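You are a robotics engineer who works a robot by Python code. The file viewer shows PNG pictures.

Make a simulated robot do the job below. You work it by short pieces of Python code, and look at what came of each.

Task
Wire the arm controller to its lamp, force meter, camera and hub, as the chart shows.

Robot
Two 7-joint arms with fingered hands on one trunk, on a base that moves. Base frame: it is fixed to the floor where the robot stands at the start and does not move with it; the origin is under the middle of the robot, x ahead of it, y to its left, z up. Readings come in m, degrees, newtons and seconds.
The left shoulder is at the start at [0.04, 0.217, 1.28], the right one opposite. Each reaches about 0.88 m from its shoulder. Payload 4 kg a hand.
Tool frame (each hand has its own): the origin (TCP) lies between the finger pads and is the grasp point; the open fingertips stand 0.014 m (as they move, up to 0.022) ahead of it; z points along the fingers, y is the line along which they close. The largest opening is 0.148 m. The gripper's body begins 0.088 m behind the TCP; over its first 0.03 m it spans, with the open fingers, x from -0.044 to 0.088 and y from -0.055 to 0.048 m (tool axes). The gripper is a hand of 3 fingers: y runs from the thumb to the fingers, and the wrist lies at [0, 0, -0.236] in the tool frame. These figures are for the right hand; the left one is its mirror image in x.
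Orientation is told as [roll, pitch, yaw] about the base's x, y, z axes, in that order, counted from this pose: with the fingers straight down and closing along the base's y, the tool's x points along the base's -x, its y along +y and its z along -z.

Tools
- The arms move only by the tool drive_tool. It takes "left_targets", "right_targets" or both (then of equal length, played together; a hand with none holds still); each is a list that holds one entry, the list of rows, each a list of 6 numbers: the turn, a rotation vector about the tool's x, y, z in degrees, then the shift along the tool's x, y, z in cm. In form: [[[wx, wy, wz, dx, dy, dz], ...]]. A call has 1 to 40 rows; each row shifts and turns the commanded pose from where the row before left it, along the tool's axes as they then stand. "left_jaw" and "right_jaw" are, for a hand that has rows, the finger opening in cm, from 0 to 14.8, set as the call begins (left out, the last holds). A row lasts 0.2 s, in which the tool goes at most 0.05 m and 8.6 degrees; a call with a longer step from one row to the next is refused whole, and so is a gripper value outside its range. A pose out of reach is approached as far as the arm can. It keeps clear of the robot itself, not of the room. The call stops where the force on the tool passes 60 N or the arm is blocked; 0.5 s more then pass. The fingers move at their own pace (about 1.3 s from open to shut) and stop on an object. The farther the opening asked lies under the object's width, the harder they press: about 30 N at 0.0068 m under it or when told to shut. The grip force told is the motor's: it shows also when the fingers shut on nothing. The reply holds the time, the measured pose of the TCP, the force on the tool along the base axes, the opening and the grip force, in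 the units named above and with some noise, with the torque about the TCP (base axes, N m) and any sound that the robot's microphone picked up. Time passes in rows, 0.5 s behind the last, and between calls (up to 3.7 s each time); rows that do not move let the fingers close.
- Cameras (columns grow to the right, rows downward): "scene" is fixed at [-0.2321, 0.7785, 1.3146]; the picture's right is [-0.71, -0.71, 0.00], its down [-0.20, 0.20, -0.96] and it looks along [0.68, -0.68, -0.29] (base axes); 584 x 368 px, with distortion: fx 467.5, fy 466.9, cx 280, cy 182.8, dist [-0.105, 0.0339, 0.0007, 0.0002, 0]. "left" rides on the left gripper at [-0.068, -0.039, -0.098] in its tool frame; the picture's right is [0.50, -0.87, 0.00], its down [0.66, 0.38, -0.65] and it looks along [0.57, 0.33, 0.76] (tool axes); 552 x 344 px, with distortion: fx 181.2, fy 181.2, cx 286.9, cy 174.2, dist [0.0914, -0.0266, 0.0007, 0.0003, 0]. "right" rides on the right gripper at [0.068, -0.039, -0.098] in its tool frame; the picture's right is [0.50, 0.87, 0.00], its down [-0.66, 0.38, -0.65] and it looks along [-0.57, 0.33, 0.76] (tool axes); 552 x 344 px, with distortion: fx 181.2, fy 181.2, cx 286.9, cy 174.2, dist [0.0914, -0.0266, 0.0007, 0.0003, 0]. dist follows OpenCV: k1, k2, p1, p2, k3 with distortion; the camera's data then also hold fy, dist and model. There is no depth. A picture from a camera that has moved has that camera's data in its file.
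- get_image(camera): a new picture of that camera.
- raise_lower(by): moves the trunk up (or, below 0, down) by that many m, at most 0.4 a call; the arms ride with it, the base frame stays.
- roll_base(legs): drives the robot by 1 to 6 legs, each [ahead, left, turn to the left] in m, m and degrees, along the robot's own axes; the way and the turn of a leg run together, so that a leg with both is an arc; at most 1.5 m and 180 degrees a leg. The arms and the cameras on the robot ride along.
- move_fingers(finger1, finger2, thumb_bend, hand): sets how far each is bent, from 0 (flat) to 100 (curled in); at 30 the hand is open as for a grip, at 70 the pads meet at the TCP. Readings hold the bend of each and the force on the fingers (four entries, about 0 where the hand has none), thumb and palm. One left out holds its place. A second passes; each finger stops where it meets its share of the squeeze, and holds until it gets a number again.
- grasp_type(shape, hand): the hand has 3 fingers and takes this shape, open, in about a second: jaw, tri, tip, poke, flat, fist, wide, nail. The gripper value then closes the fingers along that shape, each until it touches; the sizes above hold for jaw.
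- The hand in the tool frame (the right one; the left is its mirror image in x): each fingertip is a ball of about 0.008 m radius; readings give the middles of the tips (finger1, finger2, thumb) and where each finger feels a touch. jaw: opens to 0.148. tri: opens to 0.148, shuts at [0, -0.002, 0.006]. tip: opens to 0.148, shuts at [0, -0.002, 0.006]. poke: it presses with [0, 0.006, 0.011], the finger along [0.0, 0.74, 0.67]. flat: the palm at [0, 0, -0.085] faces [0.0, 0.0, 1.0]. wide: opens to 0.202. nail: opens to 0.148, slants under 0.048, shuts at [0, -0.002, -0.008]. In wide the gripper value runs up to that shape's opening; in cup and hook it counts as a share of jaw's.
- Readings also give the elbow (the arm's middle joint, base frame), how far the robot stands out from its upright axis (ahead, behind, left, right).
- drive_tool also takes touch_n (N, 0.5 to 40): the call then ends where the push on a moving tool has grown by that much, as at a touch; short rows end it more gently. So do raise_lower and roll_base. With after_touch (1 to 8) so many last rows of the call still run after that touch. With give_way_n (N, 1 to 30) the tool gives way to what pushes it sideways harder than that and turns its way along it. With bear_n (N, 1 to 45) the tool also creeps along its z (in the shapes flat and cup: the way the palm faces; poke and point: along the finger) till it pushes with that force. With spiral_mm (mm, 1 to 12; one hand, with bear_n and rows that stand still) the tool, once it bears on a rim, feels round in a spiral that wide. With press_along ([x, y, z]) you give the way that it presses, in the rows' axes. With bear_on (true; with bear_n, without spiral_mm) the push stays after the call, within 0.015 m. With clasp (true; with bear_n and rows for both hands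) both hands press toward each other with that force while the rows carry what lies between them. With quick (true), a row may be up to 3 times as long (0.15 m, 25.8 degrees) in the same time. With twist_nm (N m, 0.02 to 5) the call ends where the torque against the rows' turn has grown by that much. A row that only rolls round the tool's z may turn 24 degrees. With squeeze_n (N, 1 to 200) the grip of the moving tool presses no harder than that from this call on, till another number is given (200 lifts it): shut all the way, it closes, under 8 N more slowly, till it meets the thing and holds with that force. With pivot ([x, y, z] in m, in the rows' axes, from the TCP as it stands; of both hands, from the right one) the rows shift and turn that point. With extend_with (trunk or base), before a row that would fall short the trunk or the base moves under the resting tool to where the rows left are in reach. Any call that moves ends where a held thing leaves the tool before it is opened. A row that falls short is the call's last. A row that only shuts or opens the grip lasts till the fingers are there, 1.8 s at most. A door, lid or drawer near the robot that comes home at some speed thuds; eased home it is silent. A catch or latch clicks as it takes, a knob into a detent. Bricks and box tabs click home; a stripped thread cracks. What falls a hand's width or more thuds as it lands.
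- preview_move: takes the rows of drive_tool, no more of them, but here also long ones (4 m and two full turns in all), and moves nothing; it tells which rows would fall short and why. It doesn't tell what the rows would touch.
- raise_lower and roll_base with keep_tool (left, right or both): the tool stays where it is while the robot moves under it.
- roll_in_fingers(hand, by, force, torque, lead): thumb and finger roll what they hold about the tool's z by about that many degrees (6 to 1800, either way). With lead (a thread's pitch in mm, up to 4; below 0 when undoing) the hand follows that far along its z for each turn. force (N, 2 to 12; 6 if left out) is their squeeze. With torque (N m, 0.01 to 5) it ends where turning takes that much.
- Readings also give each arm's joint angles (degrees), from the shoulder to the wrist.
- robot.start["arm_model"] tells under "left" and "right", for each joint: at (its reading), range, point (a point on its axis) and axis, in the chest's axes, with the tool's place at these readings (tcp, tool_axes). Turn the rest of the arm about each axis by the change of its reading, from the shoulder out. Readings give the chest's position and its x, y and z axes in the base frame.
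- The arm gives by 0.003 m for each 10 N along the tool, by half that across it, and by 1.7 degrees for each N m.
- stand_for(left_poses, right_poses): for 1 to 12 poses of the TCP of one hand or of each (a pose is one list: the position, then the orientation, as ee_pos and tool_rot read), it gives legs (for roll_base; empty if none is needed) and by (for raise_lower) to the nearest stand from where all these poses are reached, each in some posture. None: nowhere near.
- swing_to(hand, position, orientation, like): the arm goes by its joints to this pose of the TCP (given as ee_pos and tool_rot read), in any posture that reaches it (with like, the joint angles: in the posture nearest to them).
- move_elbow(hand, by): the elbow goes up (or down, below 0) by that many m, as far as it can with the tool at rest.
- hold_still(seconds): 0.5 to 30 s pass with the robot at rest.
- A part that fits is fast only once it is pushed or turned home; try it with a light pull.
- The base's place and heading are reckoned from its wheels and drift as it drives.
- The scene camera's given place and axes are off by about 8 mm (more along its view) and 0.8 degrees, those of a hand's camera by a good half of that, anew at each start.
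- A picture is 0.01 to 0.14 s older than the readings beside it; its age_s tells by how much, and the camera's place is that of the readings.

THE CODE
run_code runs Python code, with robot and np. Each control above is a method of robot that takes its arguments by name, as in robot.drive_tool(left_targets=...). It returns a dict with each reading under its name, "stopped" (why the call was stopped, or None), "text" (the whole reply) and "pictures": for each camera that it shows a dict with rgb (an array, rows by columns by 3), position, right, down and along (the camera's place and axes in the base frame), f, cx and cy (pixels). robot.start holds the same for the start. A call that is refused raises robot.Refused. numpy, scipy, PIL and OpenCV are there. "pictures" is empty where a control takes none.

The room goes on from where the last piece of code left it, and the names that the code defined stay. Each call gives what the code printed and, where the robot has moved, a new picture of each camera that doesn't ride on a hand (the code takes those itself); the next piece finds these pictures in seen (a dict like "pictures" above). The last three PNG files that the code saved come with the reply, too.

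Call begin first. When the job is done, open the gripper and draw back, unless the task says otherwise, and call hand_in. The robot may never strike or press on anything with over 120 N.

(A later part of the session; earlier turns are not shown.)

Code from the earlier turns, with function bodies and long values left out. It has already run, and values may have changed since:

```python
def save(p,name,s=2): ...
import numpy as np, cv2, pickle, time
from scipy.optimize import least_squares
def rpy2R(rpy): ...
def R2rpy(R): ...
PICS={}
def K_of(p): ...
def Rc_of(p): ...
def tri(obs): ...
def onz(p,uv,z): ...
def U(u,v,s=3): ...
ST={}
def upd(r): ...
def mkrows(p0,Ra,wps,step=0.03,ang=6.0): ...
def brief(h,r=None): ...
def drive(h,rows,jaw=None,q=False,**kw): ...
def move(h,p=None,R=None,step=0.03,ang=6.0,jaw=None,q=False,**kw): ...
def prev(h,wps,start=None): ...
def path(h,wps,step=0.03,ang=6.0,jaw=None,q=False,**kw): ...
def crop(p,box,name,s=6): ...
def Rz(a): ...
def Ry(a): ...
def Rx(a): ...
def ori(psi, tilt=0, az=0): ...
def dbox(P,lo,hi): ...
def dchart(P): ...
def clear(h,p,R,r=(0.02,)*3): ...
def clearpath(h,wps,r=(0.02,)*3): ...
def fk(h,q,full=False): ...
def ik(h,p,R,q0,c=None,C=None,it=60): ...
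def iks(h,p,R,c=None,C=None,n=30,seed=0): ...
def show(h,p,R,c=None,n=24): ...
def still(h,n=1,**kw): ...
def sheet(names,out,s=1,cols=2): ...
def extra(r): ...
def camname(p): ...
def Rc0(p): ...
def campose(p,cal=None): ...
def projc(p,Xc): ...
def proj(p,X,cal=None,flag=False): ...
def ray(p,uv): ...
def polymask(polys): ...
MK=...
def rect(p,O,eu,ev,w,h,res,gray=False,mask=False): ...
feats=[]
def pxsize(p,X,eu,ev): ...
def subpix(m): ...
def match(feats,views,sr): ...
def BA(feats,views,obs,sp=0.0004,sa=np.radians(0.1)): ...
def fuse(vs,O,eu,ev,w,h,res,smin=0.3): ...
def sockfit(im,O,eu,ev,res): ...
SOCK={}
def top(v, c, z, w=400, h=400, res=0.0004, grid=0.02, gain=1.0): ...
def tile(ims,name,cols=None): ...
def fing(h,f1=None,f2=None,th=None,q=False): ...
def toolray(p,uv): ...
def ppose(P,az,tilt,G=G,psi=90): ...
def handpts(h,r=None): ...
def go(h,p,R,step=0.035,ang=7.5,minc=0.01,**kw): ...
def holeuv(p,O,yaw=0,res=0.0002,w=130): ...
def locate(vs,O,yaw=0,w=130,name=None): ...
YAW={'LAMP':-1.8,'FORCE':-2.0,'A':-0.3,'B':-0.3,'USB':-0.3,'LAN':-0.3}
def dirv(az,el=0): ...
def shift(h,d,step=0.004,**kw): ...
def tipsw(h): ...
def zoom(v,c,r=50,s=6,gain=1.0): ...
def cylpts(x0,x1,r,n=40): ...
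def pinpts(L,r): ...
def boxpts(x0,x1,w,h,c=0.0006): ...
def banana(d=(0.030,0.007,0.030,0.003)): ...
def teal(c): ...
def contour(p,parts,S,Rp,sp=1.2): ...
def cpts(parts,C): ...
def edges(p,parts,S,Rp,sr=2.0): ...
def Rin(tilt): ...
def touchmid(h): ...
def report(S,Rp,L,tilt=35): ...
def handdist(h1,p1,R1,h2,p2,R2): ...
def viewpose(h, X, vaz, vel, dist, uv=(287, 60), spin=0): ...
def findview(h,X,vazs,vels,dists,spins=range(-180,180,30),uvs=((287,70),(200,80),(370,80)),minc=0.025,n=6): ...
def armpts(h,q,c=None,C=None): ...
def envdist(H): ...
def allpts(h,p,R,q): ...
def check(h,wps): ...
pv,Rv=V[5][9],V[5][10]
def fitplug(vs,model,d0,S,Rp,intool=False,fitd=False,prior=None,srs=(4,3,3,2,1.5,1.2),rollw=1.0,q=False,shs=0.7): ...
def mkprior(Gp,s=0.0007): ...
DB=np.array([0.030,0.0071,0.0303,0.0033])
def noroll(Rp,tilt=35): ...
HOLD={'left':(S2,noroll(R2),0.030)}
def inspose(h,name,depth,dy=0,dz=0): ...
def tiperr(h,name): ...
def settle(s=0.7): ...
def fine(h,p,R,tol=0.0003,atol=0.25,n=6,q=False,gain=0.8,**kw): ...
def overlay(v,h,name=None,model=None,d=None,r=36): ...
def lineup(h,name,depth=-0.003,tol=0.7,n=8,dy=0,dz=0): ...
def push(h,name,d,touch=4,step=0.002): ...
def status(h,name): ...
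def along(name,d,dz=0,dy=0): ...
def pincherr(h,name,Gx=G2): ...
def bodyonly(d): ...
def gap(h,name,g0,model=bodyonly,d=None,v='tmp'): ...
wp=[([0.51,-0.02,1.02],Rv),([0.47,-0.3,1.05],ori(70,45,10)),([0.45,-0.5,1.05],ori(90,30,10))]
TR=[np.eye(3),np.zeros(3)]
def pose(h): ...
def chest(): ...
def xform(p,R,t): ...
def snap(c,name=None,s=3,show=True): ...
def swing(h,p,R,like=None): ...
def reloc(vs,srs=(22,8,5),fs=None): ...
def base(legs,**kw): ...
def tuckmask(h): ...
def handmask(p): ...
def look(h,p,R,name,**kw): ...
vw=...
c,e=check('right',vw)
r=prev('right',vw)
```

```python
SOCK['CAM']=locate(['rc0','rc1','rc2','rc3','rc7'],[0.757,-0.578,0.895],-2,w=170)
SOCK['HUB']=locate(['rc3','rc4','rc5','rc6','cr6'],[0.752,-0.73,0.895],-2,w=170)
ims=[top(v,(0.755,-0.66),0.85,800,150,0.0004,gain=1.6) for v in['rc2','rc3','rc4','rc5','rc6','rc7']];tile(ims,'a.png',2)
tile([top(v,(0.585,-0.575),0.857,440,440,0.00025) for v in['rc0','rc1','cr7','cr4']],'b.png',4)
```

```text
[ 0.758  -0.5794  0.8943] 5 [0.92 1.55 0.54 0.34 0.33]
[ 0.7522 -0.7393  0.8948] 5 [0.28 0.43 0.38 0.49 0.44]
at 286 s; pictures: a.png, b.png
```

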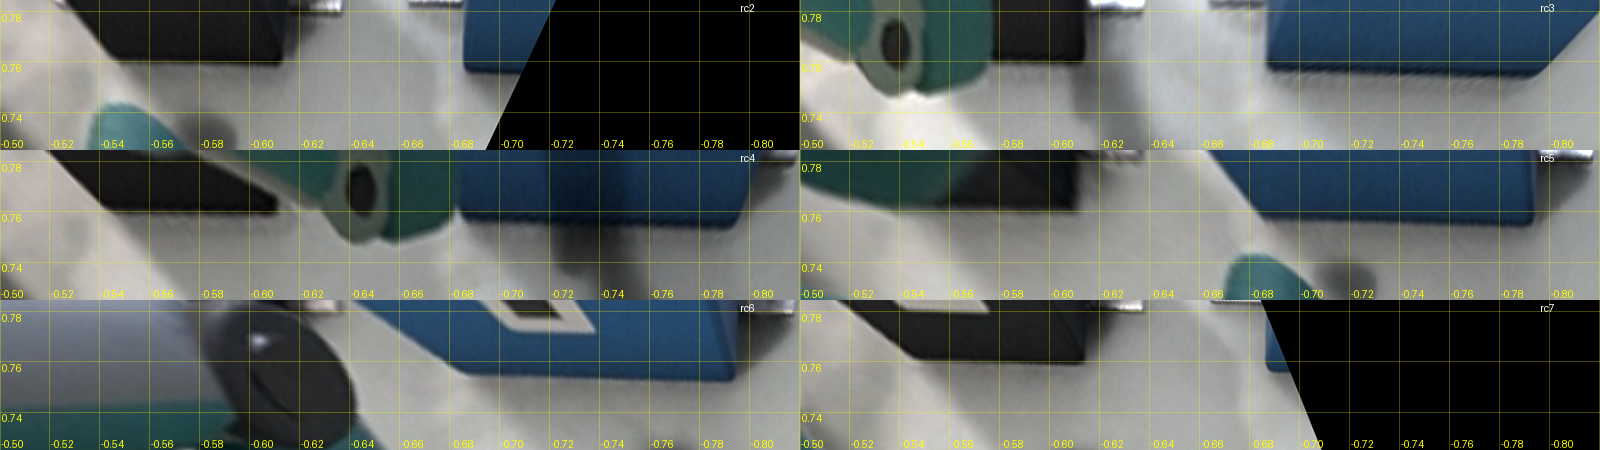

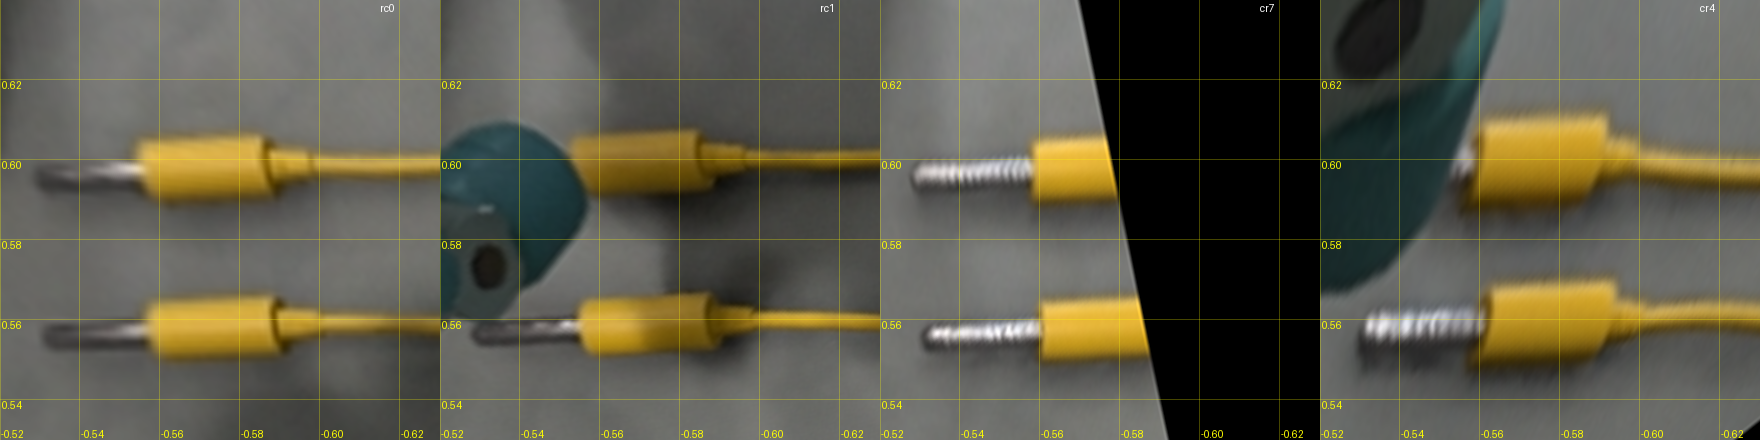

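```python
YAW['CAM']=-1.5;YAW['HUB']=-1.6
SOCK['CAM'][2]=0.8947
def azof(R): return float(np.degrees(np.arctan2(R[1,0],R[0,0])))
def tableprior(z): return lambda S,R:np.r_[(S[2]-z)/0.0005,R[2,0]/0.02]
def above(h,S,az,tilt,back,dz):
    p,R=ppose(np.array([S[0],S[1],0.860])-dirv(az)*back,az,tilt);return p+[0,0,dz],R
def safepath(h,wp,minc=0.01,**kw):
    c,e=check(h,wp);r=robot.preview_move(**{h+'_targets':[mkrows(*pose(h),[(np.array(p,float),R) for p,R in wp],0.5,60)]})
    if c<minc or 'every row' not in r['text']: print(r['text']);raise Exception('unsafe path')
    kw.setdefault('step',0.03);r=path(h,wp,**kw)
    if r['stopped']: raise Exception(r['stopped'])
    return r
fing('right',62,62)
SY=np.array([0.5575,-0.559,0.857]);az=93
p,R=above('right',SY,az,40,0.019,0.025)
safepath('right',[([0.6,-0.62,0.96],ori(90,25,20)),(p+[0,0,0.04],ori(90,30,az)),(p,R)]);settle()
snap('right','g0',show=False)
SY,RY,_=fitplug(['g0'],banana,DB,SY,Rz(az),prior=tableprior(0.857));az=azof(RY);print(az)
```

```text
bend [62.0, 62.0, 99.0] tips [[19.4, 11.0, 5.8], [-20.9, 11.0, 6.7], [0.6, 27.5, -38.4]] ff [0.0, 0.0, 0.0, 0.1, 0.1, 0.0] g 0.1 F [0.0, -0.3, 0.0] None
hand ('table', 0.025) arm ('chart', 0.083) other arm 0.337 ik err 0.2411 q [  52.    8.   37.   49.   94. -164. -172.]
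right hand would fall short: row 3, 4 (row 3: joint 6, 7 at its end (1 is at the shoulder); short by 0.029 m and 33.0 degrees; another posture of the arm reaches the last pose; with extend_with the robot looks for a place from which the rows are in reach)
right fingertips at the last pose, as now bent (base frame): [[0.579, -0.578, 0.887], [0.539, -0.58, 0.887], [0.561, -0.62, 0.91]]
Traceback (most recent call last):
  File "code55", line 17, in <module>
    safepath('right',[([0.6,-0.62,0.96],ori(90,25,20)),(p+[0,0,0.04],ori(90,30,az)),(p,R)]);settle()
    ~~~~~~~~^^^^^^^^^^^^^^^^^^^^^^^^^^^^^^^^^^^^^^^^^^^^^^^^^^^^^^^^^^^^^^^^^^^^^^^^^^^^^^^
  File "code55", line 10, in safepath
    if c<minc or 'every row' not in r['text']: print(r['text']);raise Exception('unsafe path')
                                                                ^^^^^^^^^^^^^^^^^^^^^^^^^^^^^^
Exception: unsafe path
at 287 s; pictures: scene
```

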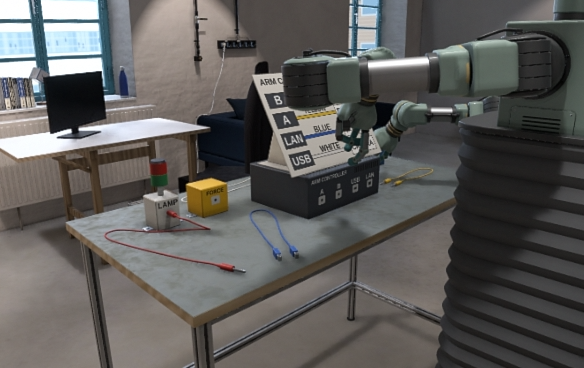

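```python
print(ST['right_joint angles'],ST['right_elbow'])
for t in(40,30):
    p,R=above('right',SY,az,t,0.019,0.0)
    for m,q,el in sorted(iks('right',p,R,n=40),key=lambda x:(x[1][5]>0,x[2][2]))[::2]: print(t,round(m),q.round(),el.round(2))
```

```text
[54.7, 37.2, -61.0, 78.0, 54.9, -66.8, -120.8] [0.2977, -0.7232, 1.1115]
40 38 [  51.   35.  -44.   49.  126. -103.  118.] [ 0.29 -0.71  1.1 ]
40 26 [ 58.  39. -66.  49. 138. -92. 111.] [ 0.3  -0.73  1.13]
40 24 [ 59.  39. -70.  49. 140. -90. 110.] [ 0.3  -0.73  1.13]
40 21 [  68.   -2.   93.   49.   -3. -134.   86.] [ 0.38 -0.54  1.14]
40 15 [ 64.  40. -84.  49. 149. -84. 105.] [ 0.31 -0.74  1.15]
40 22 [  71.   -1.  101.   49.  -14. -128.   80.] [ 0.38 -0.54  1.15]
40 24 [  76.    1.  116.   49.  -34. -118.   71.] [ 0.39 -0.55  1.18]
40 0 [  73.   40. -105.   49.  164.  -77.   96.] [ 0.32 -0.73  1.18]
40 0 [  84.   34. -141.   49. -164.  -71.   79.] [ 0.35 -0.71  1.22]
40 0 [  84.   34. -141.   49. -164.  -71.   79.] [ 0.35 -0.71  1.22]
40 46 [  51.   35.  -45.   49. -118.  103. -126.] [ 0.29 -0.72  1.1 ]
40 47 [  55.   38.  -58.   49. -104.   95. -124.] [ 0.3  -0.73  1.12]
40 46 [  70.   40.  -99.   49.  -66.   79. -126.] [ 0.31 -0.74  1.17]
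40 44 [  72.   40. -103.   49.  -61.   77. -127.] [ 0.32 -0.73  1.18]
40 0 [  85.   32. -147.   49.  -16.   71. -143.] [ 0.35 -0.7   1.23]
30 44 [  50.   35.  -43.   59.  115. -104.  128.] [ 0.29 -0.72  1.09]
30 42 [ 55.  39. -59.  59. 122. -94. 124.] [ 0.29 -0.73  1.12]
30 14 [  65.   -9.   82.   59.    1. -134.   87.] [ 0.37 -0.5   1.13]
30 14 [  68.   -9.   88.   59.   -8. -129.   81.] [ 0.38 -0.5   1.14]
30 14 [  69.   -9.   91.   59.  -13. -126.   79.] [ 0.38 -0.5   1.15]
30 33 [ 64.  42. -79.  59. 131. -82. 118.] [ 0.3  -0.74  1.15]
30 15 [  76.   -8.  107.   59.  -34. -114.   67.] [ 0.39 -0.5   1.18]
30 0 [  85.   38. -127.   59.  164.  -62.   96.] [ 0.34 -0.73  1.23]
30 32 [  49.   35.  -42.   59. -132.  105. -117.] [ 0.29 -0.72  1.09]
30 47 [  54.   38.  -55.   59. -117.   96. -113.] [ 0.29 -0.73  1.12]
30 57 [  67.   42.  -87.   59.  -89.   78. -109.] [ 0.31 -0.74  1.17]
30 48 [  73.   42.  -99.   59.  -78.   73. -110.] [ 0.31 -0.74  1.19]
30 0 [  91.   32. -147.   59.  -26.   57. -127.] [ 0.35 -0.7   1.26]
at 287 s; pictures: none, as the robot has not moved
```

```python
def above(h,S,az,tilt,back,dz,psi=90):
    p,R=ppose(np.array([S[0],S[1],0.860])-dirv(az)*back,az,tilt,psi=psi);return p+[0,0,dz],R
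p,R=above('right',SY,az,0,0.016,0.03,-90)
safepath('right',[([0.6,-0.62,0.96],ori(50,15,0)),(p,R)]);settle()
snap('right','g0',show=False)
SY,RY,_=fitplug(['g0','rc0','rc1'],banana,DB,SY,Rz(az),prior=tableprior(0.857),shs=1.5);az=azof(RY);print(az)
tile([top('g0',SY[:2],0.857,440,440,0.00025)],'a.png')
```

```text
hand ('table', 0.031) arm ('chart', 0.072) other arm 0.331 ik err 0.0 q [  62.   37.  -66.   76.  102. -110.  -23.]
right t 290.8 pos [ 0.5581 -0.5822  0.8998] rpy [-0.2, 0.1, 2.8] F [-0.3, -0.7, 0.0] T [0.0, 0.02, -0.02] open 0.0366 g 0.0 | stopped: None
S [ 558.5 -557.3  856.6] dir [-0.0544  0.9985  0.0072] d [30.   7.1 30.3  3.3] n [54, 65, 108] med px 0.16 sd [0.79 0.82 0.46 1.   0.72 0.26] shift [[1.0, -0.4], [0.9, -1.9], [-0.1, -1.2]]
93.1161834907575
at 291 s; pictures: scene, fit.png, a.png
```

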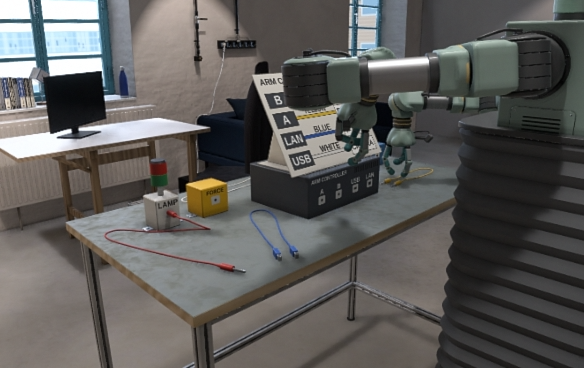

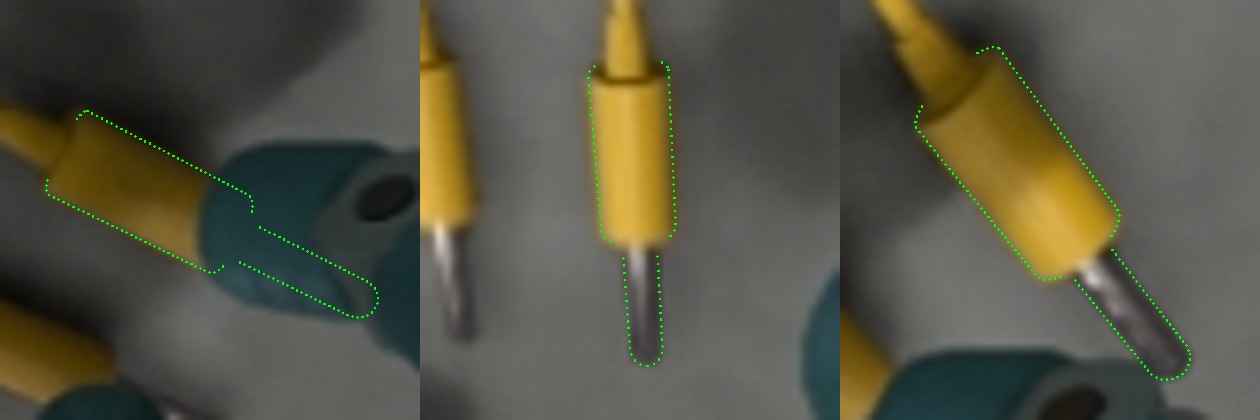

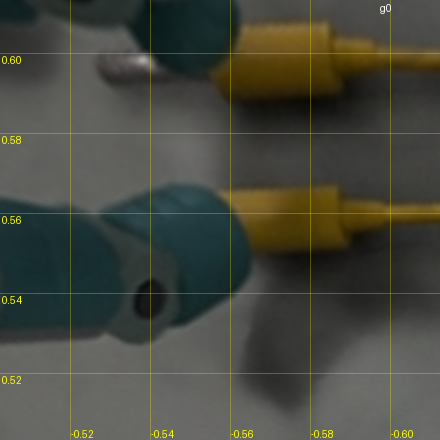

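```python
def descend(h,p,R,touch=2.0):
    move(h,p+[0,0,0.014],R,step=0.006,ang=3,q=True);settle(0.5)
    p0,Ra=pose(h);r=drive(h,mkrows(p0,Ra,[(p+[0,0,0.008],R),(p+[0,0,-0.008],R)],0.002),touch_n=touch,q=True);settle(0.5)
    print('down err',((pose(h)[0]-p)*1000).round(1),'tips z',tipsw(h)[:2,2],'F',ST[h+'_mean force'],'ff',ST[h+'_finger forces'][:3])
def touchw(h):
    t,R=pose(h);return [None if x is None else (R@np.array(x)+t).round(4) for x in ST.get(h+'_touch',[None]*3)]
def pinch(h,b=70,n=2):
    for i in range(n): fing(h,b,b,q=True)
    print('pinch ff',ST[h+'_finger forces'][:3],'touch',ST.get(h+'_touch'),touchw(h)[:2])
_extra2=extra
def extra(r):
    out=[l[:110] for l in r['text'].split('\n') if not l.startswith(('left_','right_','time','trunk travel','robot x','stands out','chest ','left joints allow','right joints allow'))]
    if out: print('  >>',out)
p,R=above('right',SY,az,0,0.015,0.0,-90)
descend('right',p,R);pinch('right')
shift('right',[0,0,0.025],step=0.006,q=True);pinch('right',72,1)
snap('right','g1',2)
```

```text
>> ['stopped in row 10 (right hand): the force on the tool changed by as much as was asked; the commanded pose now ']
down err [-0.2  0.2 -1. ] tips z [0.8592 0.8584] F [-0.23, 0.05, -0.09] ff [0.6, 0.0, 0.1]
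pinch ff [12.2, 9.0, 0.0] touch [[0.0071, 0.0056, 0.0119], [-0.0078, 0.0018, 0.009], None] [array([ 0.5538, -0.5753,  0.8556]), array([ 0.5689, -0.5784,  0.8585])]
  >> ['stopped in row 5 (right hand): the held thing left the tool; the commanded pose is now the measured one']
pinch ff [0.0, 0.0, 0.0] touch [[0.0071, 0.0056, 0.0119], [-0.0078, 0.0018, 0.009], None] [array([ 0.5527, -0.5754,  0.8713]), array([ 0.5678, -0.5785,  0.8742])]
at 302 s; pictures: scene, g1.png
```

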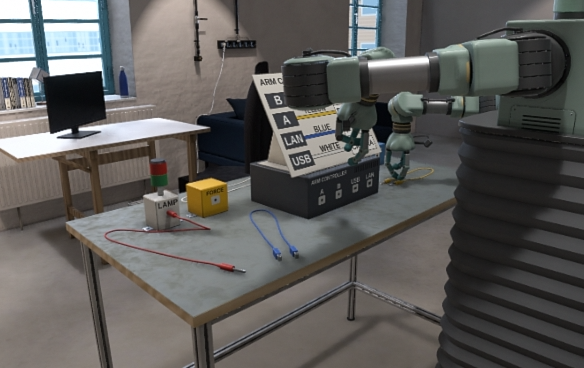

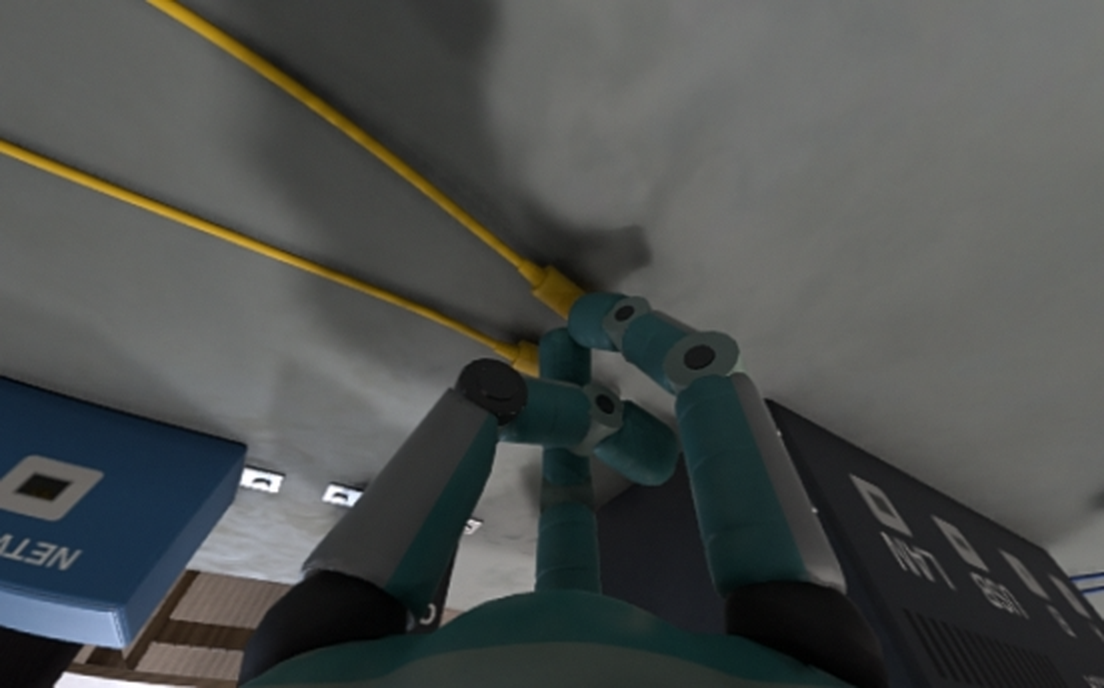

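```python
def upd(r):
    if 'time' in r:
        for k in('left_touch','right_touch'): ST.pop(k,None)
    for k,v in r.items():
        if k!='pictures': ST[k]=v
    return r
fing('right',62,62)
p,R=above('right',SY,az,0,0.0,0.035,-90);go('right',p,R);settle()
snap('right','g0',show=False)
tile([top('g0',SY[:2],0.857,440,440,0.00025,gain=1.5),top('g1',SY[:2],0.857,440,440,0.00025,gain=1.5),zoom('g1',(287,160),37,6,1.5)[:440,:440]],'a.png')
```

```text
bend [62.0, 62.0, 100.0] tips [[20.6, 11.7, 6.0], [-19.0, 11.4, 6.4], [0.2, 29.0, -38.7]] ff [0.1, 0.0, 0.0, 0.0, 0.1, 0.0] g 0.1 F [0.5, -0.6, 0.3] None
right t 303.7 pos [ 0.5581 -0.566   0.9012] rpy [0.0, -0.2, 2.8] F [-0.2, -0.5, -0.6] T [0.01, 0.05, -0.01] open 0.0362 g 0.1 | stopped: None
at 304 s; pictures: scene, a.png
```

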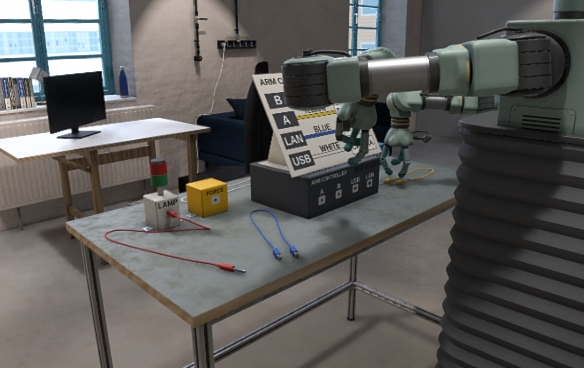

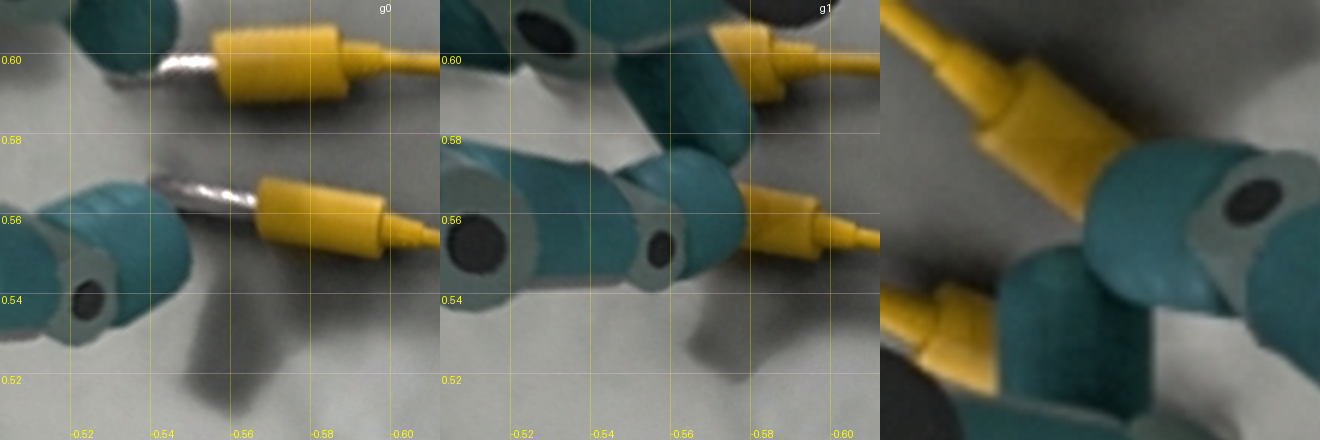

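```python
SY,RY,_=fitplug(['g0'],banana,DB,[0.5615,-0.5675,0.857],Rz(80),prior=tableprior(0.857));az=azof(RY);print(az)
p,R=above('right',SY,az,0,0.014,0.0,-90)
descend('right',p,R,touch=2.5)
shift('right',[0,0,0.001],q=True)
for b in(65,67,69):
    fing('right',b,b);print(ST.get('right_touch'),touchw('right'))
snap('right','g1',show=False)
shift('right',[0,0,0.004],step=0.002,q=True);settle(0.5);print(ST['right_finger forces'],ST.get('right_touch'),touchw('right'))
snap('right','g2',show=False)
tile([zoom(v,(287,160),37,7,1.6) for v in['g1','g2']],'a.png')
```

```text
S [ 561.7 -568.5  856.5] dir [0.1711 0.9853 0.0027] d [30.   7.1 30.3  3.3] n [104] med px 0.22 sd [0.26 0.26 0.46 1.   0.99 0.57] shift [[-0.0, -0.0]]
80.15082216421115
  >> ['stopped in row 11 (right hand): the force on the tool changed by as much as was asked; the commanded pose now ']
down err [ 0.1  1.9 -0.9] tips z [0.8593 0.8592] F [0.23, -0.39, -0.14] ff [0.1, 0.0, 0.0]
bend [65.0, 65.0, 100.0] tips [[14.5, 8.8, 5.4], [-15.4, 9.4, 6.1], [0.3, 28.0, -37.9]] ff [0.1, 0.1, 0.1, 0.1, 0.0, 0.0] g 0.0 F [0.3, 0.0, -0.2] None
None [None, None, None]
bend [67.0, 67.0, 100.0] tips [[12.8, 6.2, 5.9], [-13.3, 6.2, 5.2], [0.3, 28.0, -37.9]] ff [5.3, 5.5, 0.0, 0.0, 0.0, 0.0] g 4.9 F [-0.2, -0.7, 0.0] None
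[[0.0066, 0.0064, 0.0076], [-0.0067, 0.0062, 0.0076], None] [array([ 0.5521, -0.5823,  0.8568]), array([ 0.5652, -0.5847,  0.8568]), None]
bend [66.0, 66.0, 100.0] tips [[12.8, 7.1, 7.1], [-12.5, 6.3, 7.4], [-0.3, 27.8, -39.3]] ff [3.8, 3.8, 0.0, 0.0, 0.1, 0.0] g 4.3 F [-0.1, -0.4, 0.7] None
[[0.0061, 0.0067, 0.0082], [-0.0072, 0.0066, 0.0081], None] [array([ 0.5526, -0.5822,  0.8565]), array([ 0.5657, -0.5845,  0.8566]), None]
[2.9, 2.7, 0.0, 0.1, 0.0, 0.0] [[0.0062, 0.009, 0.0088], [-0.0072, 0.0085, 0.0089], None] [array([ 0.5545, -0.5795,  0.8605]), array([ 0.5676, -0.5822,  0.8604]), None]
at 315 s; pictures: scene, fit.png, a.png
```

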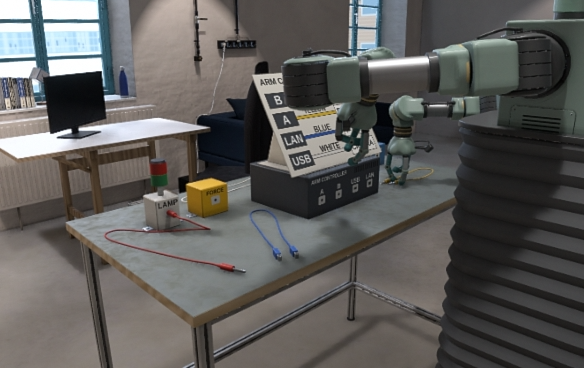

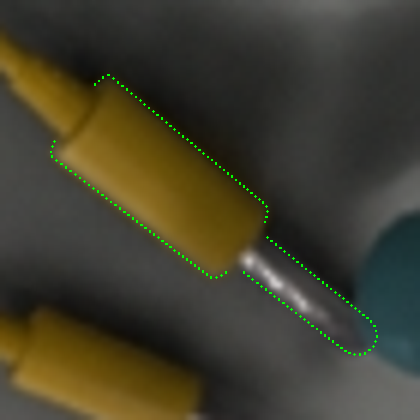

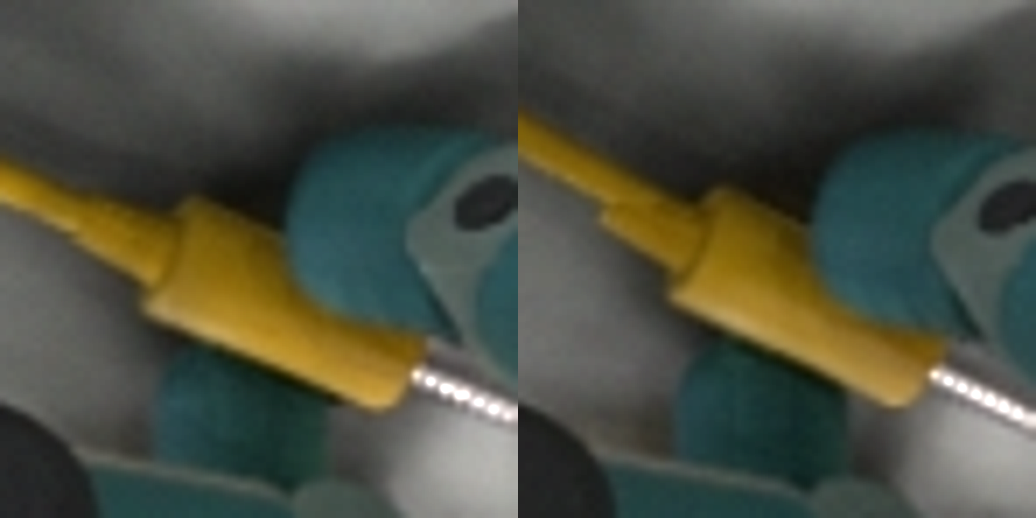

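```python
z=pose('right')[0][2]
def slide(h,P,az,psi,z,G=G,tilt=0):
    p,R=ppose([P[0],P[1],0.86],az,tilt,G,psi);p[2]=z;return p,R
wp=[slide('right',(0.50,-0.55),60,-90,z+0.002),slide('right',(0.475,-0.46),40,-90,z+0.002),slide('right',(0.48,-0.38),25,-90,z+0.002)]
check('right',wp);r=path('right',wp,step=0.012,ang=4);settle(0.5);print(ST['right_finger forces'],ST.get('right_touch'))
snap('scene','s',show=False);crop(PICS['s'],(280,130,480,250),'b.png',5)
```

```text
hand ('table', 0.004) arm ('chart', 0.068) other arm 0.119 ik err 0.0002 q [  62.   22.  -80.   94.  100. -109.   79.]
right t 321.1 pos [ 0.4757 -0.3832  0.8712] rpy [0.3, 0.0, -65.2] F [-0.3, 0.1, -0.1] T [0.0, 0.01, 0.01] open 0.035 g 8.1 | stopped: None
[8.7, 8.3, 0.0, 0.0, 0.0, 0.1] [[0.0057, 0.0079, 0.0095], [-0.0062, 0.0047, 0.0106], None]
at 322 s; pictures: scene, b.png
```

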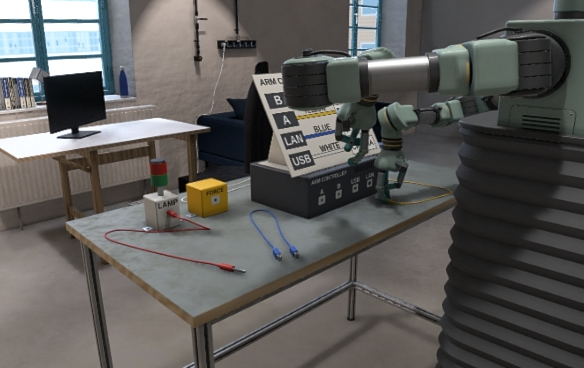

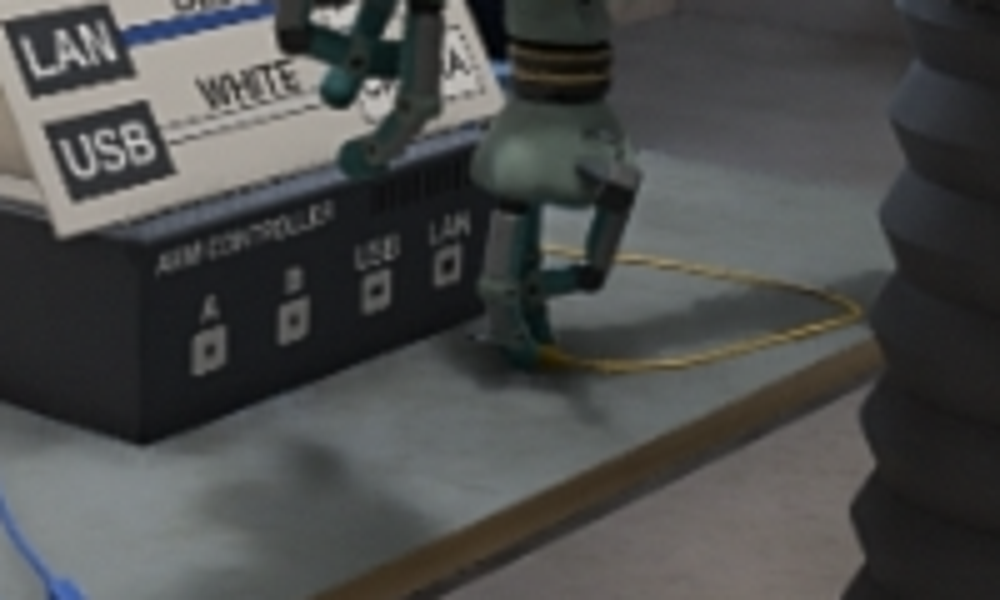

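```python
snap('right','g3',show=False)
shift('right',[0,0,-0.008],step=0.002,touch_n=2,q=True)
fing('right',61,61)
shift('right',[0,0,0.04],step=0.01,q=True)
go('left',[0.47,0.0,1.05],ori(130,25,-10))
SY=np.array([0.49,-0.375,0.857]);az=25
p,R=above('right',SY,az,38,0.019,0.03)
safepath('right',[([0.46,-0.4,0.94],ori(0,0,25)),([0.46,-0.4,0.93],ori(90,20,25)),(p,R)],ang=8);settle()
snap('right','g0',show=False);print(ST['right_joint angles'])
tile([top('g0',SY[:2],0.857,440,440,0.0003,gain=1.5),zoom('g3',(287,160),44,5,1.5)],'a.png')
```

```text
>> ['stopped in row 4 (right hand): the force on the tool changed by as much as was asked; the commanded pose now l']
bend [61.0, 61.0, 100.0] tips [[21.1, 12.4, 6.2], [-21.5, 11.5, 5.5], [0.3, 27.4, -38.6]] ff [0.0, 0.0, 0.1, 0.0, 0.1, 0.1] g 0.0 F [0.2, 0.6, -0.2] None
left t 327.6 pos [ 0.4733 -0.0019  1.0521] rpy [-19.4, 15.8, 117.4] F [-0.3, 0.9, 0.3] T [0.0, -0.03, 0.0] open 0.0393 g 0.2 | stopped: None
hand ('ctrl', 0.025) arm ('chart', 0.116) other arm 0.268 ik err 0.0002 q [  31.   30.  -54.  122.   51.  -98. -111.]
right t 333.6 pos [ 0.475  -0.3816  0.9013] rpy [-37.7, 0.1, 115.1] F [0.7, -0.7, -0.1] T [0.01, -0.01, 0.01] open 0.0369 g 0.0 | stopped: None
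[29.3, 28.8, -52.4, 123.5, 51.4, -100.5, -111.3]
at 334 s; pictures: scene, a.png
```

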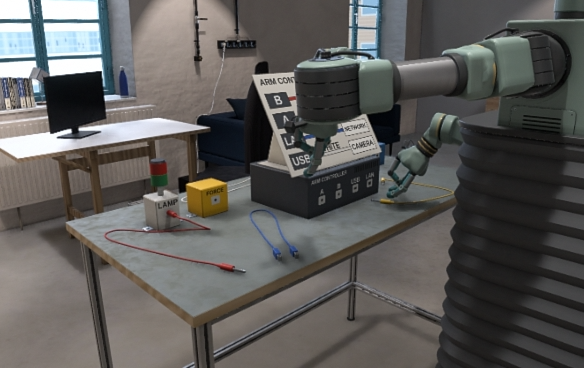

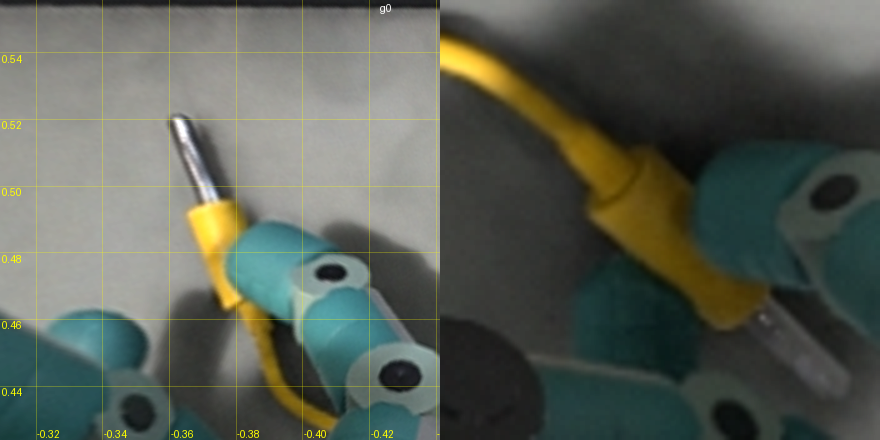

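```python
SY,RY,_=fitplug(['g0'],banana,DB,[0.494,-0.373,0.857],Rz(20),prior=tableprior(0.857));az=azof(RY);print(az)
def hs(h): print('  ff',ST[h+'_finger forces'][:2],'bend',ST[h+'_bend'][:2],'touch',None if h+'_touch' not in ST else [None if x is None else (np.array(x)*1000).round(1).tolist() for x in ST[h+'_touch'][:2]],'z',[None if x is None else x[2] for x in touchw(h)[:2]],'F',ST[h+'_ft_force'])
p,R=above('right',SY,az,38,0.019,0.0)
descend('right',p,R,touch=2.5)
for b in(65,67,69):
    fing('right',b,b,q=True);hs('right')
snap('right','g1',show=False)
shift('right',[0,0,0.006],step=0.002,q=True);settle(0.5);hs('right')
snap('right','g2',show=False)
fing('right',72,72,q=True);hs('right')
snap('right','g3',show=False)
tile([zoom(v,(287,160),42,6,1.6) for v in['g1','g2','g3']],'a.png')
```

```text
S [ 493.3 -373.2  856.9] dir [0.9302 0.367  0.005 ] d [30.   7.1 30.3  3.3] n [71] med px 0.11 sd [0.25 0.35 0.49 1.   0.9  0.57] shift [[0.0, -0.0]]
21.528014576436963
  >> ['stopped in row 10 (right hand): the force on the tool changed by as much as was asked; the commanded pose now ']
down err [ 1.4 -0.3 -0.1] tips z [0.8582 0.8581] F [0.04, -0.27, 3.47] ff [0.1, 0.0, 0.1]
  ff [0.0, 0.0] bend [65.0, 65.0] touch None z [None, None] F [-0.1, -0.5, -0.3]
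  ff [3.4, 3.3] bend [67.0, 67.0] touch [[6.0, 7.8, 8.5], [-7.5, 7.4, 8.2]] z [np.float64(0.8584), np.float64(0.8589)] F [-0.5, -0.4, -0.5]
  ff [8.2, 7.9] bend [68.0, 68.0] touch [[5.5, 5.8, 10.1], [-5.6, 5.2, 10.3]] z [np.float64(0.8603), np.float64(0.8605)] F [-0.3, 0.1, 2.1]
  ff [8.0, 7.9] bend [68.0, 68.0] touch [[5.0, 6.1, 10.9], [-5.9, 5.9, 11.3]] z [np.float64(0.8634), np.float64(0.8633)] F [0.3, -0.1, 0.3]
  ff [0.1, 0.0] bend [73.0, 72.0] touch None z [None, None] F [0.1, 0.1, 0.3]
at 345 s; pictures: scene, fit.png, a.png
```

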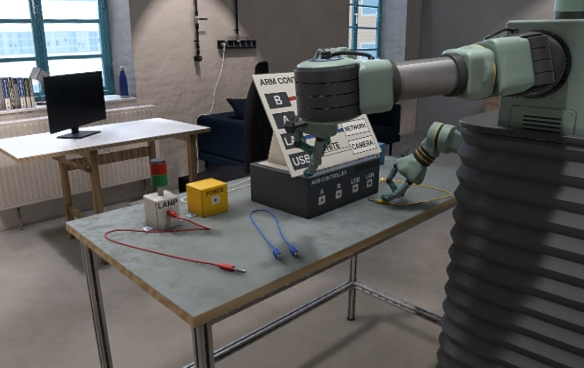

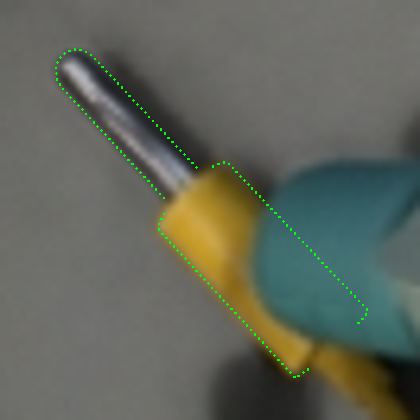

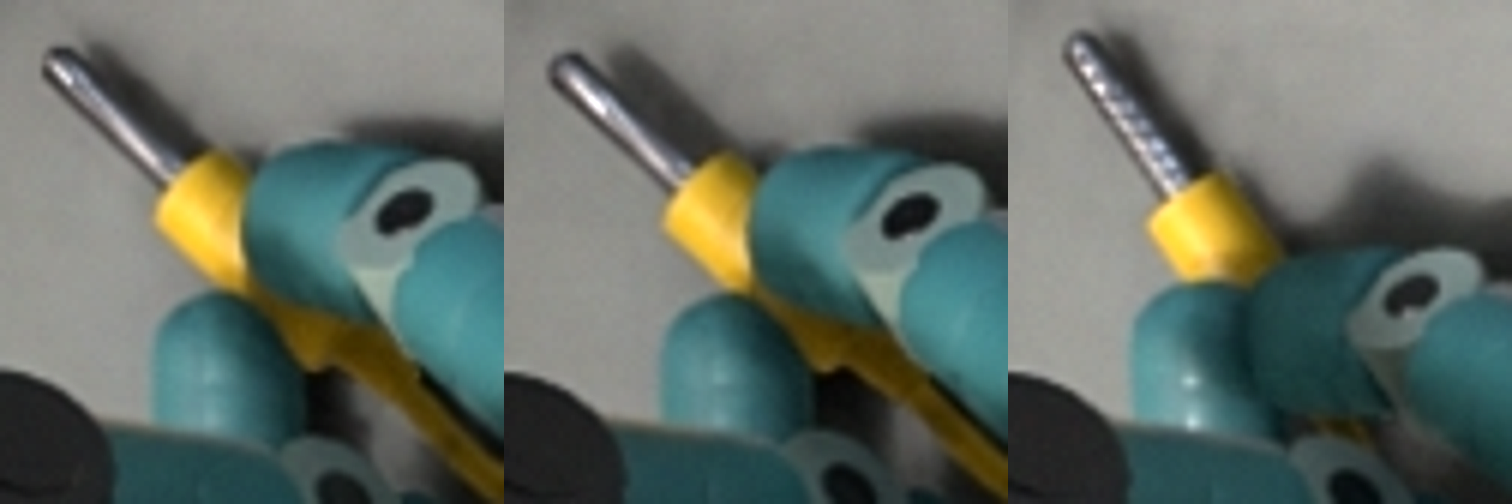

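```python
def hs(h):
    t=ST.get(h+'_touch');s=None
    if t and t[0] and t[1]: s=round(float(np.linalg.norm(np.array(t[0])-t[1]))*1000,1)
    print('  ff',ST[h+'_finger forces'][:2],'bend',ST[h+'_bend'][:2],'tips',(np.array(ST[h+'_fingertips'][:2])*1000).round(1).tolist(),'touch',None if not t else [None if x is None else (np.array(x)*1000).round(1).tolist() for x in t[:2]],'sep',s,'z',[None if x is None else float(x[2]) for x in touchw(h)[:2]],'F',ST[h+'_ft_force'])
shift('right',[0,0,0.012],q=True);fing('right',62,62,q=True);settle(0.5)
snap('right','g0',show=False)
SY,RY,_=fitplug(['g0'],banana,DB,SY+dirv(az)*0.003,Rz(az-6),prior=tableprior(0.857));az=azof(RY);print(az)
tile([top('g0',SY[:2],0.857,440,440,0.0003,gain=1.5)],'a.png')
```

```text
S [ 499.5 -365.4  857. ] dir [0.9253 0.3792 0.0022] d [30.   7.1 30.3  3.3] n [72] med px 0.31 sd [0.57 0.47 0.5  1.   1.12 0.81] shift [[-0.0, 0.0]]
22.286174269540016
at 348 s; pictures: scene, fit.png, a.png
```

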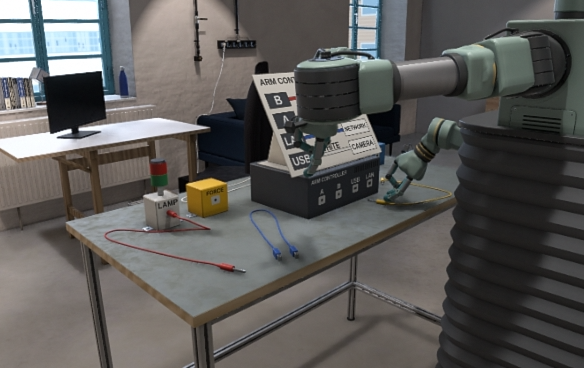

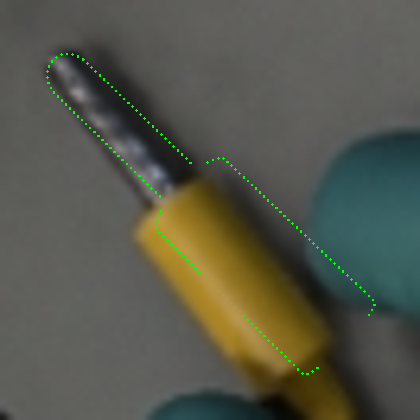

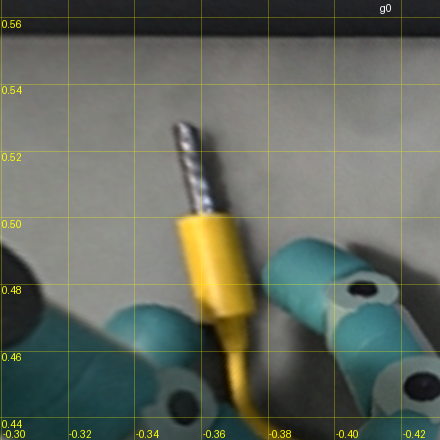

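```python
SY,RY,_=fitplug(['g0'],banana,DB,[0.500,-0.3615,0.857],Rz(14),prior=tableprior(0.857),srs=(2,2,1.5,1.2));az=azof(RY);print(az)
p,R=above('right',SY,az,38,0.018,0.0)
descend('right',p,R,touch=2.0)
fing('right',65,65,q=True);hs('right')
shift('right',[0,0,-0.005],step=0.001,touch_n=3,q=True);settle(0.5);hs('right')
fing('right',66,66,q=True);hs('right')
shift('right',[0,0,-0.003],step=0.001,touch_n=2,q=True);settle(0.5);hs('right')
fing('right',67,67,q=True);hs('right')
shift('right',[0,0,0.007],step=0.002,q=True);settle(0.5);hs('right')
settle(3);hs('right')
snap('right','g2',show=False)
tile([zoom(v,(287,160),42,6,1.6) for v in['g2']],'a.png')
```

```text
S [ 499.2 -361.3  856.8] dir [0.9729 0.2313 0.0006] d [30.   7.1 30.3  3.3] n [92] med px 0.11 sd [0.24 0.36 0.46 1.   0.9  0.66] shift [[0.0, -0.0]]
13.3764015903477
  >> ['stopped in row 10 (right hand): the force on the tool changed by as much as was asked; the commanded pose now ']
down err [1.  0.7 1.2] tips z [0.8596 0.8588] F [-0.29, -0.08, 0.9] ff [0.1, 0.2, 0.0]
  ff [0.0, 0.0] bend [65.0, 65.0] tips [[15.0, 8.2, 4.7], [-14.7, 9.7, 6.5]] touch None sep None z [None, None] F [-0.5, -1.4, 0.2]
  >> ['stopped in row 5 (right hand): the force on the tool changed by as much as was asked; the commanded pose now l']
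  ff [2.8, 2.6] bend [65.0, 65.0] tips [[14.0, 9.4, 6.1], [-15.7, 8.5, 6.4]] touch [[11.1, 13.1, 15.7], [-10.6, 13.5, 15.2]] sep 21.7 z [0.85, 0.8501] F [1.6, -0.2, 5.5]
  ff [2.5, 2.3] bend [66.0, 67.0] tips [[13.2, 6.6, 6.1], [-12.9, 6.0, 5.6]] touch [[6.7, 8.3, 6.8], [-7.3, 6.3, 7.2]] sep 14.1 z [0.8564, 0.8573] F [0.9, 0.4, 0.4]
  >> ['stopped in row 3 (right hand): the force on the tool changed by as much as was asked; the commanded pose now l']
  ff [4.3, 4.3] bend [65.0, 65.0] tips [[13.2, 8.5, 6.9], [-14.2, 9.5, 5.8]] touch [[9.7, 12.1, 13.3], [-8.9, 12.4, 12.9]] sep 18.6 z [0.8528, 0.8529] F [2.6, 1.0, 7.4]
  ff [2.5, 3.2] bend [66.0, 66.0] tips [[13.1, 7.0, 5.1], [-13.5, 6.6, 4.6]] touch [[7.0, 9.2, 7.4], [-6.8, 9.4, 8.9]] sep 13.9 z [0.8562, 0.8549] F [1.7, 0.9, 3.2]
  ff [3.8, 3.5] bend [67.0, 67.0] tips [[12.1, 7.0, 5.2], [-12.7, 4.5, 5.8]] touch [[5.8, 7.2, 7.5], [-7.5, 6.5, 6.6]] sep 13.3 z [0.864, 0.8651] F [-0.1, -0.7, 0.0]
  ff [3.9, 3.6] bend [67.0, 67.0] tips [[12.1, 7.0, 5.2], [-12.7, 4.5, 5.8]] touch [[5.8, 7.2, 7.1], [-8.1, 6.5, 7.0]] sep 13.9 z [0.8641, 0.8646] F [-0.3, -0.5, -0.1]
at 365 s; pictures: scene, fit.png, a.png
```

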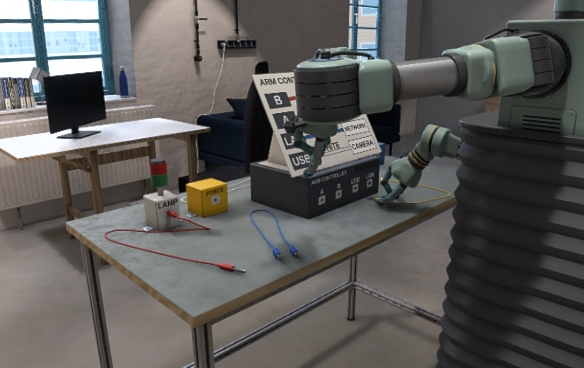

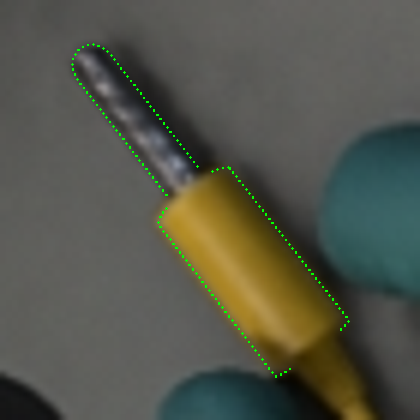

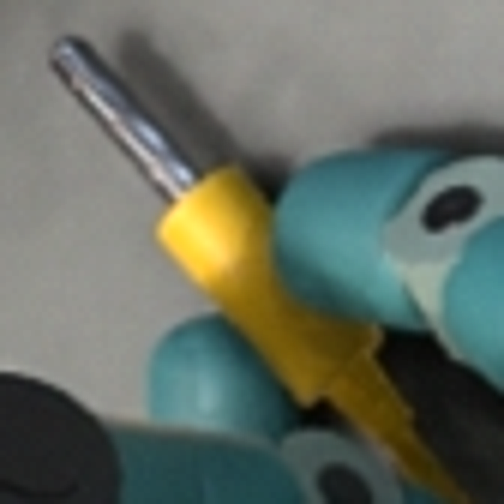

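```python
def fithold(h,vs,model=banana,d=None,L=0.030,tilt=38,back=0.017,init=None,sp=0.0012,**kw):
    Gp=touchmid(h)
    S,Rp=(Gp+Rin(tilt)[:,0]*back,Rin(tilt)) if init is None else init[:2]
    S,Rp,_=fitplug(vs,model,DB if d is None else d,S,Rp,intool=True,prior=mkprior(Gp,sp),**kw);report(S,Rp,L,tilt);print('pinch',(Rp.T@(Gp-S)*1000).round(1))
    HOLD[h]=(S,noroll(Rp,tilt) if model is banana else Rp,L)
fithold('right',['g2'])
p,R=inspose('right','A',-0.02)
wp=[(pose('right')[0]+[0,0,0.03],pose('right')[1]),(p+[-0.005,-0.08,0.005],R),(p,R)]
safepath('right',wp,minc=0.003,step=0.015,ang=4);settle();hs('right')
snap('right','h0',show=False);fithold('right',['h0'],init=HOLD['right'])
V=findview('left',along('A',-0.025),[-50,-65,-80],[0,10,20],[0.12,0.15,0.18],spins=range(-180,180,30))
```

```text
S [ 0.7 -5.7 18.6] dir [ 0.0699 -0.7877  0.6121] d [30.   7.1 30.3  3.3] n [84] med px 0.12 sd [0.37 0.22 0.56 1.   0.91 0.66] shift [[0.0, -0.0]]
tip(tool) mm [  2.8 -29.3  37. ] roll -0.2 pitch-up 0.1 yaw -4.0
pinch [-17.1   0.6   1.5]
hand ('table', 0.011) arm ('table', 0.124) other arm 0.092 ik err 0.0001 q [  34.  -11.  -60.   92.   33. -120.  -83.]
right t 369.2 pos [ 0.4933 -0.1716  0.906 ] rpy [-37.7, 0.1, 93.6] F [-0.2, 0.6, 0.3] T [0.03, 0.01, 0.01] open 0.0353 g 3.6 | stopped: None
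  ff [3.6, 3.6] bend [67.0, 67.0] tips [[12.1, 7.0, 5.2], [-13.3, 4.8, 5.8]] touch [[5.7, 7.1, 6.3], [-6.9, 5.9, 7.4]] sep 12.7 z [0.8961, 0.8959] F [-0.5, 0.6, 0.0]
S [-0.4 -6.7 17.8] dir [ 0.0494 -0.8035  0.5933] d [30.   7.1 30.3  3.3] n [87] med px 0.12 sd [0.4  0.25 0.62 1.   1.1  0.8 ] shift [[0.0, 0.0]]
tip(tool) mm [  1.1 -30.8  35.6] roll -0.0 pitch-up 1.6 yaw -2.8
pinch [-17.1  -0.6   0.9]
(-50, 10, 0.18, 120, (200, 80), np.float64(0.027), np.float64(0.044), array([ 43.,  60., -69., 100.,  87., -25., -19.])) [ 0.537 -0.071  0.901] [  53.    4. -140.]
at 370 s; pictures: scene, fit.png
```

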